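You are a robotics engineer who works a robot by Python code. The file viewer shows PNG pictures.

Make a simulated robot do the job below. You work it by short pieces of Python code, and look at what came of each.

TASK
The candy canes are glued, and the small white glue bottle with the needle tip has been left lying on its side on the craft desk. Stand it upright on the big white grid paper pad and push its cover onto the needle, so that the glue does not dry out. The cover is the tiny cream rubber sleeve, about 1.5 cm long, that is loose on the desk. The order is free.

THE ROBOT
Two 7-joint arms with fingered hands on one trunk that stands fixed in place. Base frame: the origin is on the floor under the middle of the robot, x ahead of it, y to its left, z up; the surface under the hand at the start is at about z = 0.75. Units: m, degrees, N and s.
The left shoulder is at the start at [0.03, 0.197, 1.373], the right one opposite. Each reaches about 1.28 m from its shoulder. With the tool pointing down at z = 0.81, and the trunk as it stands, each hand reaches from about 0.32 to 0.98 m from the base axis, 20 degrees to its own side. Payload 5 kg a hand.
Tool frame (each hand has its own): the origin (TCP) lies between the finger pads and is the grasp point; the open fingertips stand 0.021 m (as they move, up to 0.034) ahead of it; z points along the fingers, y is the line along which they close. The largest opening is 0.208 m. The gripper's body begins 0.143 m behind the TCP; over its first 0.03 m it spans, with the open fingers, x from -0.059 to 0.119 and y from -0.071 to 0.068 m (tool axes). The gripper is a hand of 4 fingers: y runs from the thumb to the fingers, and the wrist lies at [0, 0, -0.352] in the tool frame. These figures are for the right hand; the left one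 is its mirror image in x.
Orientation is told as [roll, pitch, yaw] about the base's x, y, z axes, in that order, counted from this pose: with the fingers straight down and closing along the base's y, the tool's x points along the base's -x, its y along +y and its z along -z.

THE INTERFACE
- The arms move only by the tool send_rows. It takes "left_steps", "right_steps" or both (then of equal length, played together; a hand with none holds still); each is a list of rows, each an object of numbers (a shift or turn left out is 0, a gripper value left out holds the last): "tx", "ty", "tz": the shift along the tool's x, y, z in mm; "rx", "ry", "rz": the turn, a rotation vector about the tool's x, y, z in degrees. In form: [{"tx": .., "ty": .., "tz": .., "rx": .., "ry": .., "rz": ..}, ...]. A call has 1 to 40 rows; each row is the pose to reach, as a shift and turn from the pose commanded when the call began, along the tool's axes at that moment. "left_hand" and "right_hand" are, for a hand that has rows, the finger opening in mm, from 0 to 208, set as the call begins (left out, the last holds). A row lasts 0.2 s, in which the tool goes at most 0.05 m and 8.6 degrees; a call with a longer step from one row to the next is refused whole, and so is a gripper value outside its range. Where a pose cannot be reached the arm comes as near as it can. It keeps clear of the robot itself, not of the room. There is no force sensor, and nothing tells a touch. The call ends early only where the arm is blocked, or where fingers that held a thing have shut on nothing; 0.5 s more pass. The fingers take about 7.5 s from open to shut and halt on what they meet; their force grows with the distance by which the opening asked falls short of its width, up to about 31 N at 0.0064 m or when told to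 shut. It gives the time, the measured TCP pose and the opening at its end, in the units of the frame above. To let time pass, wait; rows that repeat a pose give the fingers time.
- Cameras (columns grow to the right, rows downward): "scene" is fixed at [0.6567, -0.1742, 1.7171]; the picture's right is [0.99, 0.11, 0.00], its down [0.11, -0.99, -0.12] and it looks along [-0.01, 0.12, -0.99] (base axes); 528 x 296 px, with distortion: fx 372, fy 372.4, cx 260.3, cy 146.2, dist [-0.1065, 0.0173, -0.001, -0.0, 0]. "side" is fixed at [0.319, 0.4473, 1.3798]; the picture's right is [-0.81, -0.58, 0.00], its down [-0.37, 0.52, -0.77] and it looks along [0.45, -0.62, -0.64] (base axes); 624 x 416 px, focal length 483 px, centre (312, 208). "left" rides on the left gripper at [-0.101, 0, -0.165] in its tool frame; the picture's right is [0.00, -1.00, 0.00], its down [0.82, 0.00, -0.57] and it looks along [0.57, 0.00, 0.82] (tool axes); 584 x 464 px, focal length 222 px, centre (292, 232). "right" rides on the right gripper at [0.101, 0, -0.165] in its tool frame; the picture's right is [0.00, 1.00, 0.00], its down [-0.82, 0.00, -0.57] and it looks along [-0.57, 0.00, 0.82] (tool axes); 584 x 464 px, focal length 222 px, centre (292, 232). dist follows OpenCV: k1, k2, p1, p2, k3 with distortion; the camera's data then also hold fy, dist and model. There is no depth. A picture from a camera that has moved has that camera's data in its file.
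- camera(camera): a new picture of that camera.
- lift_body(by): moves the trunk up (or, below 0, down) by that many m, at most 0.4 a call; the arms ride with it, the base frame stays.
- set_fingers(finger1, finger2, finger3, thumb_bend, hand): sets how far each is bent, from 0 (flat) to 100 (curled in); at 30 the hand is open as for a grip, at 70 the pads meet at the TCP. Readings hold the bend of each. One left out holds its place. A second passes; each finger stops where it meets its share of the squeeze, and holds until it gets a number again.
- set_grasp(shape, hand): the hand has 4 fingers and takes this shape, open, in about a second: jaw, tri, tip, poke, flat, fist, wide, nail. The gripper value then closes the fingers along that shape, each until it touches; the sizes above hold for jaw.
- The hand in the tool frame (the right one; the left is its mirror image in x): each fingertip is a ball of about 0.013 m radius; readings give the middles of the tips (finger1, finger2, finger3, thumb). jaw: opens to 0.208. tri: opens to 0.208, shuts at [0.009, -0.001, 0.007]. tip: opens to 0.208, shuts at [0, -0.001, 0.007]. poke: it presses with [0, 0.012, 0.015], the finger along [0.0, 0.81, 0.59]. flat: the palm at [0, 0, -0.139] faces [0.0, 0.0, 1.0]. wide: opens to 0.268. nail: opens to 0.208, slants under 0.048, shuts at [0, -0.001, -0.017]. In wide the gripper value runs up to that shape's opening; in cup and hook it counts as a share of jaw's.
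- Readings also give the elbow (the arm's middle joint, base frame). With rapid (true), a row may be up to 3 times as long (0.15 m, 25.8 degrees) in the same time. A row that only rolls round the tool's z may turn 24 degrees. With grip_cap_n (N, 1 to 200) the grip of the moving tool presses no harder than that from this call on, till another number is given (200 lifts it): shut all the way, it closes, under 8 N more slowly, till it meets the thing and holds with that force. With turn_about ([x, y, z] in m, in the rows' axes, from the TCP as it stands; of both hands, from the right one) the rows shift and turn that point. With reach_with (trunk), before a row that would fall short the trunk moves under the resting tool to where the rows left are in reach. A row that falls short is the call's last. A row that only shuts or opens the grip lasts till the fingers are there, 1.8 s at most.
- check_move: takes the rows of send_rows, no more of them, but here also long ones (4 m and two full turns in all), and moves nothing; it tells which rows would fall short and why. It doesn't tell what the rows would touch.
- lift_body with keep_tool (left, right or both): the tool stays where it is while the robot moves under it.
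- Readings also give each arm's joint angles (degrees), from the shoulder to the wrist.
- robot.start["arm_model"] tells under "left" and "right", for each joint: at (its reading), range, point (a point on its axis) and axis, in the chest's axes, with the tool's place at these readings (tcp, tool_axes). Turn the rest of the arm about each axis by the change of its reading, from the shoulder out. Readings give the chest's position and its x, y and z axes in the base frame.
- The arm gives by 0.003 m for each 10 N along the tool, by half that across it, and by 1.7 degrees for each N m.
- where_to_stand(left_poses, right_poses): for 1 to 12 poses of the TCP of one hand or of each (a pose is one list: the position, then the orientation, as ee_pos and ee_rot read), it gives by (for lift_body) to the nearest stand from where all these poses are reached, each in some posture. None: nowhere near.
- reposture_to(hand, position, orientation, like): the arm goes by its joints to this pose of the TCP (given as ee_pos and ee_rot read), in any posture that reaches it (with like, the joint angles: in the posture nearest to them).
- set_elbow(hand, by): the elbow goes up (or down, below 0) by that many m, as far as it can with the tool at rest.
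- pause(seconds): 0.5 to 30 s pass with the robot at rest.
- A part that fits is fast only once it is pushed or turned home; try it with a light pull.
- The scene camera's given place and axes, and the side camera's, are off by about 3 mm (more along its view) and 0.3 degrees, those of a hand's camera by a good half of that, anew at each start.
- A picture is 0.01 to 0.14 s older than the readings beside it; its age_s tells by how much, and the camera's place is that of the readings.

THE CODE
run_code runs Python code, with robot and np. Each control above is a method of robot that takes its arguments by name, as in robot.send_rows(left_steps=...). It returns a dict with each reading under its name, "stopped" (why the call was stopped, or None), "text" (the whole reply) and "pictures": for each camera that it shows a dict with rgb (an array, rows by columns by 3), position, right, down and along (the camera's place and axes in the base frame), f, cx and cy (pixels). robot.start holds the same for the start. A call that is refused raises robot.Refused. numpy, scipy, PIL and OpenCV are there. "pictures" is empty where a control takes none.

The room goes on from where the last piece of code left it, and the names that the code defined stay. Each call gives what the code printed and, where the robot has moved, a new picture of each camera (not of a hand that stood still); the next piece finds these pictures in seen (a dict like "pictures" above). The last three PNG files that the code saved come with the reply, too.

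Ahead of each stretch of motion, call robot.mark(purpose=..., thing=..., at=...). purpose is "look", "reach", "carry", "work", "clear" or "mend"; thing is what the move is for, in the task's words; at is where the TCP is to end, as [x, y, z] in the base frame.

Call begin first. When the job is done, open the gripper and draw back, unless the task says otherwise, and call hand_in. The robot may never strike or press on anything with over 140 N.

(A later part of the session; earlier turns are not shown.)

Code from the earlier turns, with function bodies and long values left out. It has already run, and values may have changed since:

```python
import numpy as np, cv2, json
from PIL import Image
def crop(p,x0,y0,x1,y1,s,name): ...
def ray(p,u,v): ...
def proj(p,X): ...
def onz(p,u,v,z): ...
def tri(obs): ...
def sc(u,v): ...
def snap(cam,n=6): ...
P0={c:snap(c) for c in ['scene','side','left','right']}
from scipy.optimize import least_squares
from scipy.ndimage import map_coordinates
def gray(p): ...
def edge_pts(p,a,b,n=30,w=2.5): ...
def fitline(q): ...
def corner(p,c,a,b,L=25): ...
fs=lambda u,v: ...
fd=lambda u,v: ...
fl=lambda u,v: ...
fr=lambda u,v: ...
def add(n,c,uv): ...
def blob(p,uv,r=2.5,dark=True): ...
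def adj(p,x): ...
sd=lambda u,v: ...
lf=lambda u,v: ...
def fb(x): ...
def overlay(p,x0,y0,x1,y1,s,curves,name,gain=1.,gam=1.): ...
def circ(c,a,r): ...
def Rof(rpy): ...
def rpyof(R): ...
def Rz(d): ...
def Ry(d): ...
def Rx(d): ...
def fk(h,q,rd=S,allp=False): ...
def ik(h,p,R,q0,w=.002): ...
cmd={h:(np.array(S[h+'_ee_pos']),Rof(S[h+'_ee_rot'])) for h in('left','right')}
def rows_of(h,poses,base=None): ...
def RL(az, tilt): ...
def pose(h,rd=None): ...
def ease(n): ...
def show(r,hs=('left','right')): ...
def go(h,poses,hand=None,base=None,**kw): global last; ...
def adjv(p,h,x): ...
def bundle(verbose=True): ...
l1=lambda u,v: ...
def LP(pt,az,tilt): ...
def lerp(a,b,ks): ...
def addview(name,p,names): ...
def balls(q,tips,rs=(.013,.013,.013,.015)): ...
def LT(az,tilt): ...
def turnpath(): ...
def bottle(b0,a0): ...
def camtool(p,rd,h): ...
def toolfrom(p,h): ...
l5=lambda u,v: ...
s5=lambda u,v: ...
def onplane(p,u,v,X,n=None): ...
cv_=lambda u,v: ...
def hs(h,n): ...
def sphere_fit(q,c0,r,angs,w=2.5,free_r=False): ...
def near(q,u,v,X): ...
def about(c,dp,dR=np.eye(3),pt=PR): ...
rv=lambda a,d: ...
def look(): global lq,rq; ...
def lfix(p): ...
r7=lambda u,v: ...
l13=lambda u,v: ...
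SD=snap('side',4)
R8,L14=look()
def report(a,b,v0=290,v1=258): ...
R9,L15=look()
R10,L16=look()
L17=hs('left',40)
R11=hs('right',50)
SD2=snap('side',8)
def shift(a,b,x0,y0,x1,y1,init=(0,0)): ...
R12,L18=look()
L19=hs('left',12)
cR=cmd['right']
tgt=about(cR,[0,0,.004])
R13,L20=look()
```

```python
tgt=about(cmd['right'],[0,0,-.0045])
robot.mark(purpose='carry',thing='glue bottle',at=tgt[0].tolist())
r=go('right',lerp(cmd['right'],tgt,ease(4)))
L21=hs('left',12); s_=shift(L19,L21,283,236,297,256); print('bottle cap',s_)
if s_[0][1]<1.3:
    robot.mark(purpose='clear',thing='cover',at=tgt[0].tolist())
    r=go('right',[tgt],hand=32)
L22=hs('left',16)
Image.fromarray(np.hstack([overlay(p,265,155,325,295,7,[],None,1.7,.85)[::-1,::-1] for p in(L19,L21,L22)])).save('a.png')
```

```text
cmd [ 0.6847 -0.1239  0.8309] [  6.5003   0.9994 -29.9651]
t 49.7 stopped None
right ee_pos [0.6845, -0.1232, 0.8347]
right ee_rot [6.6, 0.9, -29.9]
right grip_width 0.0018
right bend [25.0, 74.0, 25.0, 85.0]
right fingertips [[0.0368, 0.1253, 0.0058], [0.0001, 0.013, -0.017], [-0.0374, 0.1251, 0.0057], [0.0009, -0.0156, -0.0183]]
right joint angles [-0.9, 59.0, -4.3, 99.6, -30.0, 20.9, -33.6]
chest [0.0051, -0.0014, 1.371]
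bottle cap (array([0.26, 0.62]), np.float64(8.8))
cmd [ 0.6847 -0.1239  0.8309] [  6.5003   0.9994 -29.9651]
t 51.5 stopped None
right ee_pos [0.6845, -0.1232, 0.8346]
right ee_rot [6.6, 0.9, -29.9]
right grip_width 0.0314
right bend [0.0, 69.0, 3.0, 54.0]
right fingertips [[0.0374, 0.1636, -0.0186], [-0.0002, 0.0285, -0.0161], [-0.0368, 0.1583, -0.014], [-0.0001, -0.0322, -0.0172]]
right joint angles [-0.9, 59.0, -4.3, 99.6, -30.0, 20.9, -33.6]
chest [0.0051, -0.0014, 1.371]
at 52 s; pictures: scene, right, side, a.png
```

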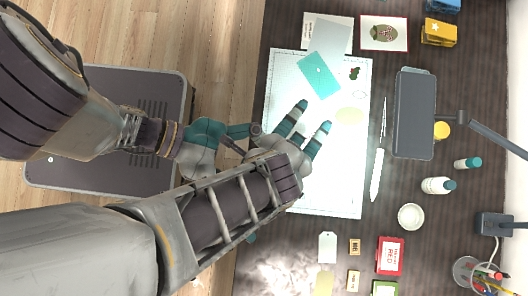

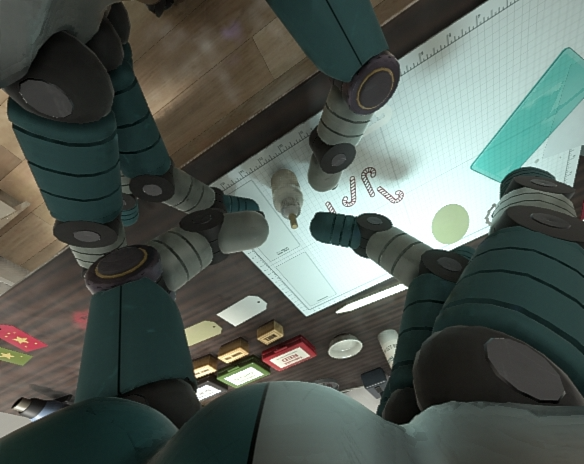

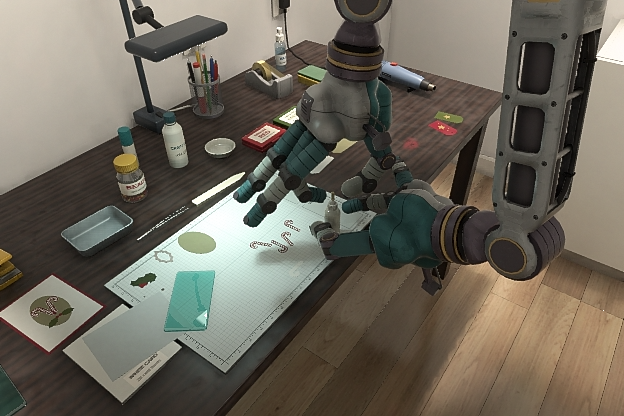

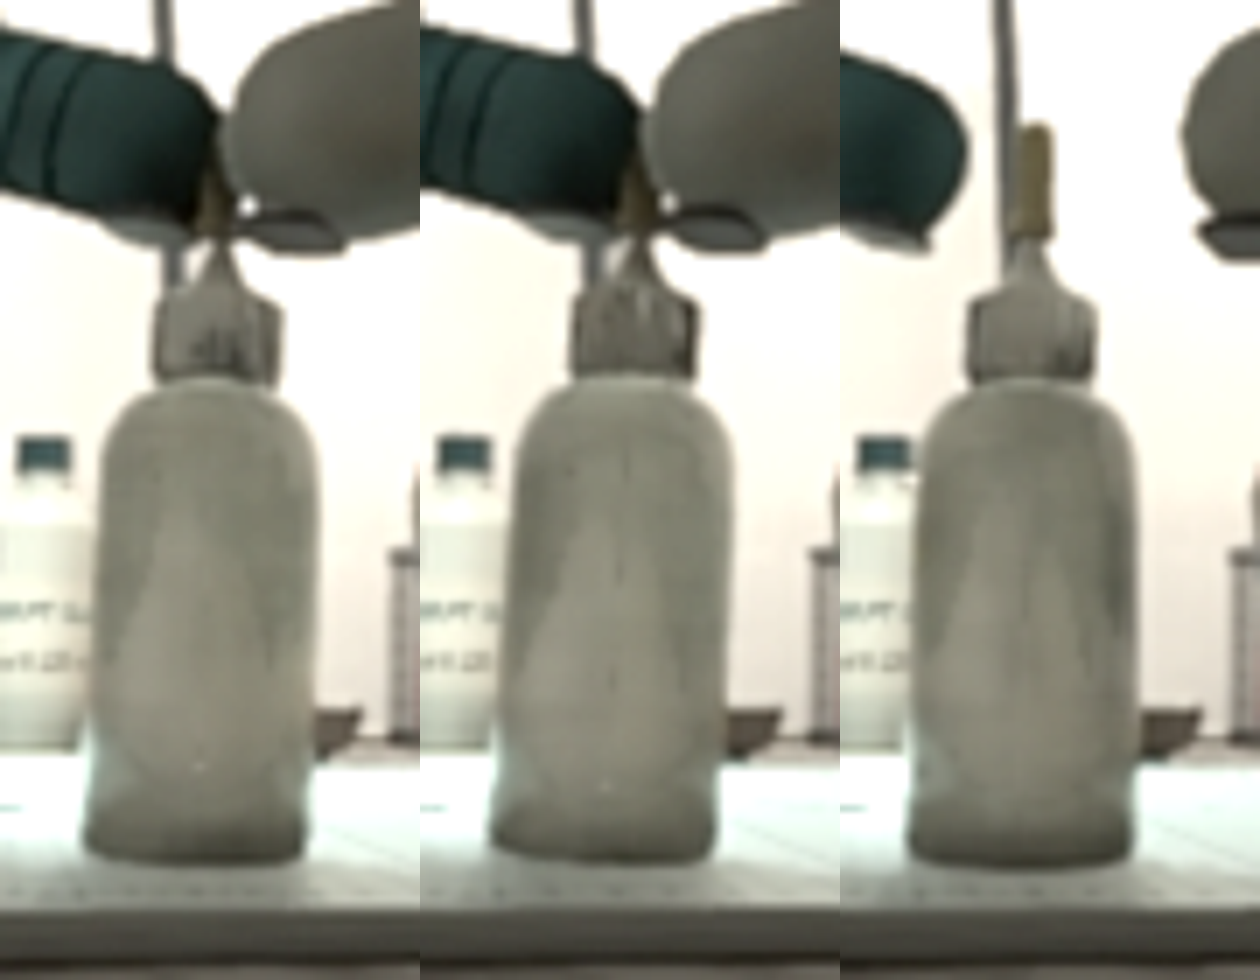

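```python
n=16; pl_,Rl_=cmd['left']; pr_,Rr_=cmd['right']
Lp=[(pl_-Rl_[:,2]*.11*k+np.array([0,.04,.02])*k**4,Rl_) for k in ease(n)]
Rp=[(pr_+np.array([0,-.15,0])*k**2.5+np.array([0,0,.16])*(1-(1-k)**2.5),Rr_) for k in ease(n)]
a=dict(left_steps=rows_of('left',Lp),right_steps=rows_of('right',Rp))
c=robot.check_move(**a)['text']; print(c)
if c.startswith('every'):
    robot.mark(purpose='clear',thing='glue bottle',at=Rp[-1][0].tolist())
    last=r=robot.send_rows(**a,left_hand=110,right_hand=100,grip_cap_n=200); show(r)
    cmd['left']=Lp[-1]; cmd['right']=Rp[-1]
    E={c_:snap(c_,6) for c_ in('side','scene','left')}
    Image.fromarray(np.hstack([overlay(p,150,130,390,340,3,[],None) for p in(P0['side'],E['side'])])).save('a.png')
    u,v=proj(E['left'],[.684,-.121,.805]).astype(int)
    Image.fromarray(np.hstack([overlay(E['side'],310,180,356,245,12,[],None,1.2,.8),overlay(E['left'],u-25,v-39,u+25,v+39,10,[],None,1.5,.8)[::-1,::-1]])).save('b.png')
```

```text
every row is in reach
left fingertips at the last pose, as now bent (base frame): [[0.517, -0.222, 0.841], [0.577, -0.107, 0.861], [0.548, -0.226, 0.909], [0.588, -0.023, 0.861]]
right fingertips at the last pose, as now bent (base frame): [[0.733, -0.115, 1.032], [0.698, -0.25, 1.012], [0.794, -0.157, 1.025], [0.668, -0.302, 1.008]]
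t 55.2 stopped None
left ee_pos [0.5761, -0.0641, 0.8635]
left ee_rot [1.9, 64.3, 172.7]
left grip_width 0.1102
left bend [0.0, 49.0, 0.0, 49.0]
left fingertips [[-0.0372, 0.164, -0.0193], [0.0006, 0.0681, 0.0092], [0.037, 0.1645, -0.0201], [0.0001, -0.0693, 0.0068]]
left joint angles [-41.2, 91.2, -13.5, 129.7, -151.7, 89.6, 103.4]
right ee_pos [0.6833, -0.272, 0.9928]
right ee_rot [6.7, 0.9, -30.0]
right grip_width 0.0998
right bend [0.0, 51.0, 1.0, 51.0]
right fingertips [[0.0369, 0.1641, -0.0201], [0.0001, 0.0634, 0.0078], [-0.0364, 0.1616, -0.0166], [0.0004, -0.0647, 0.0046]]
right joint angles [12.0, 40.0, 2.4, 102.5, -26.4, 35.0, -49.2]
chest [0.0059, -0.0024, 1.3707]
at 55 s; pictures: scene, right, left, side, a.png, b.png
```

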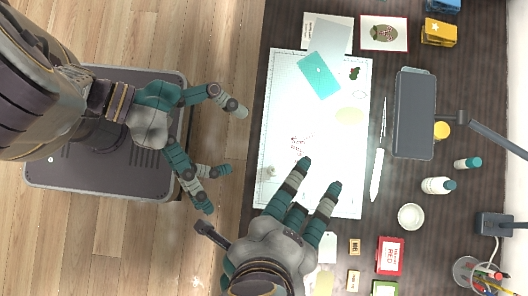

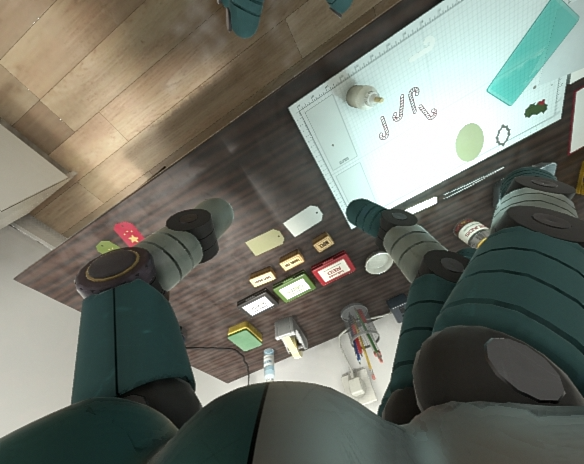

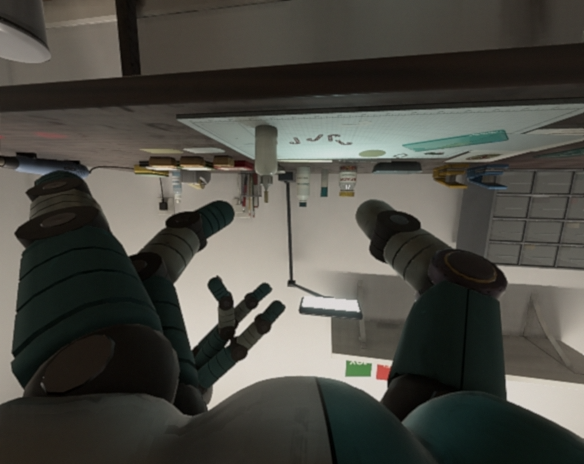

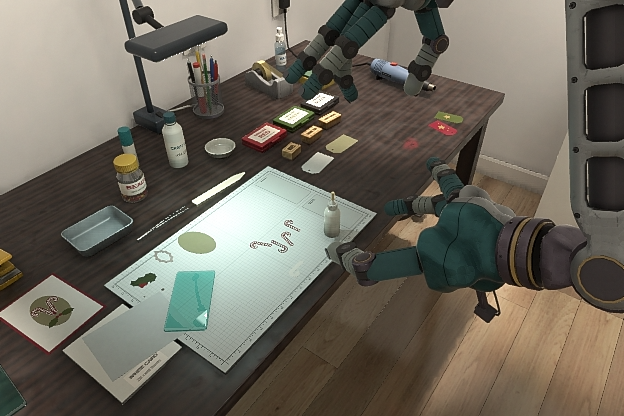

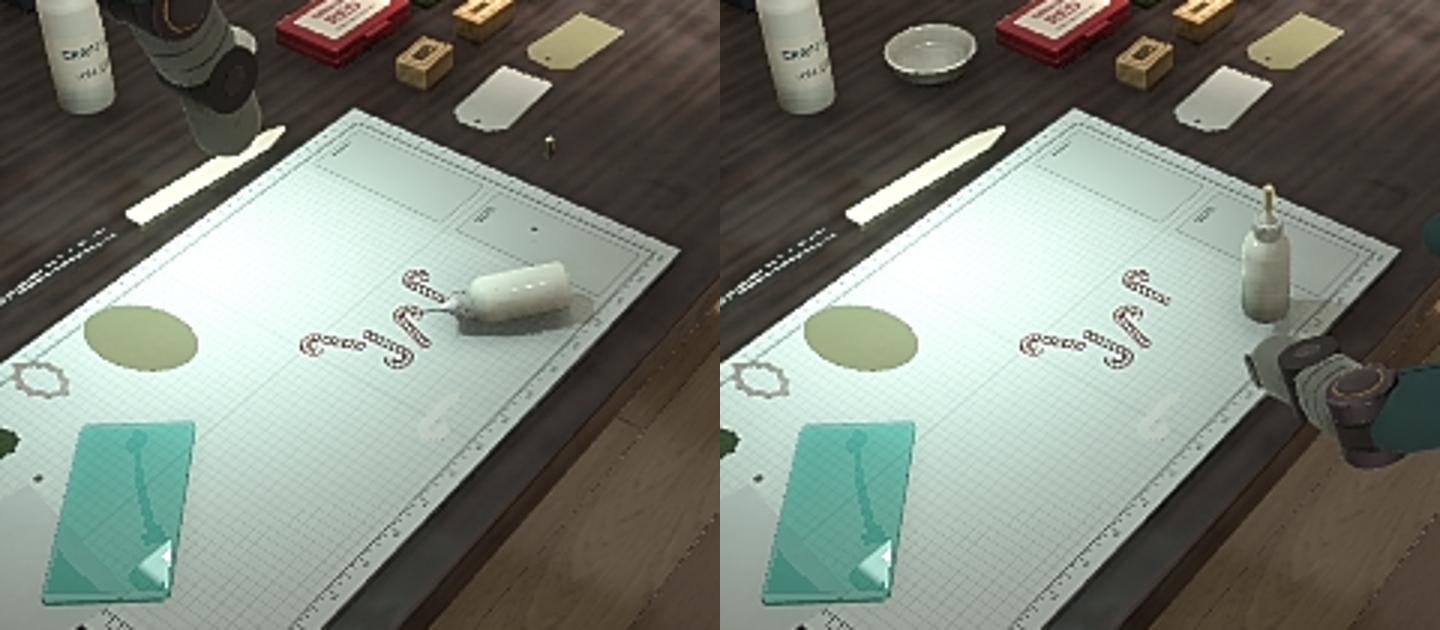

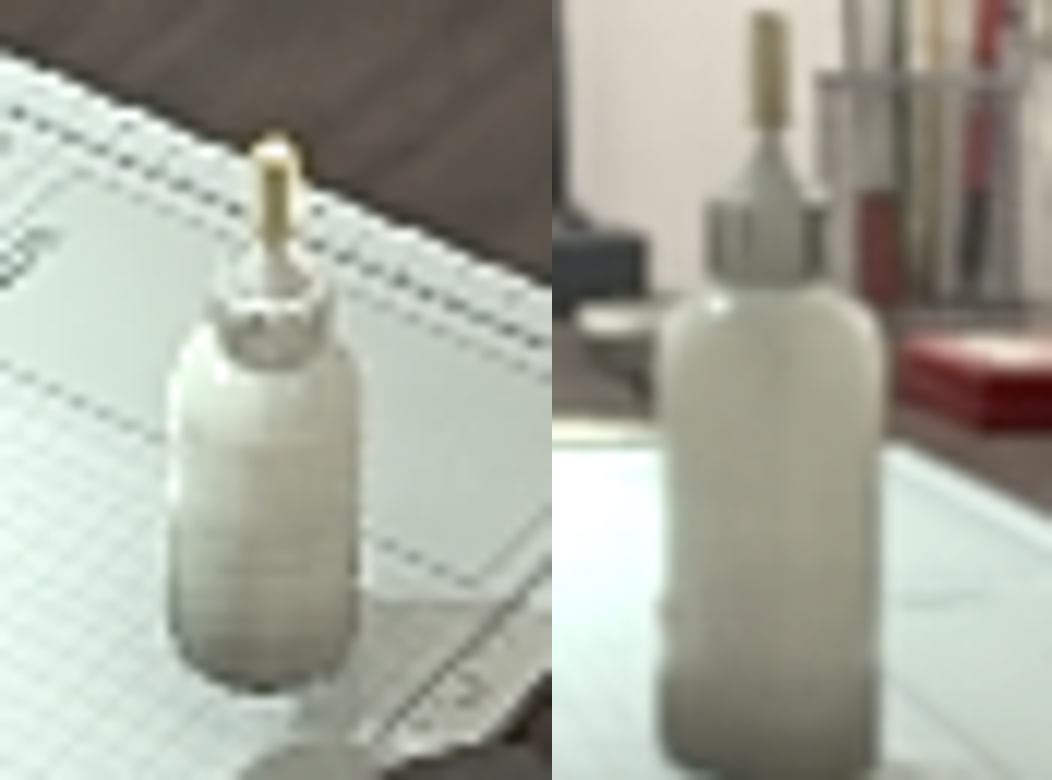

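Request:
hand_in()

```text
Handed in.
```

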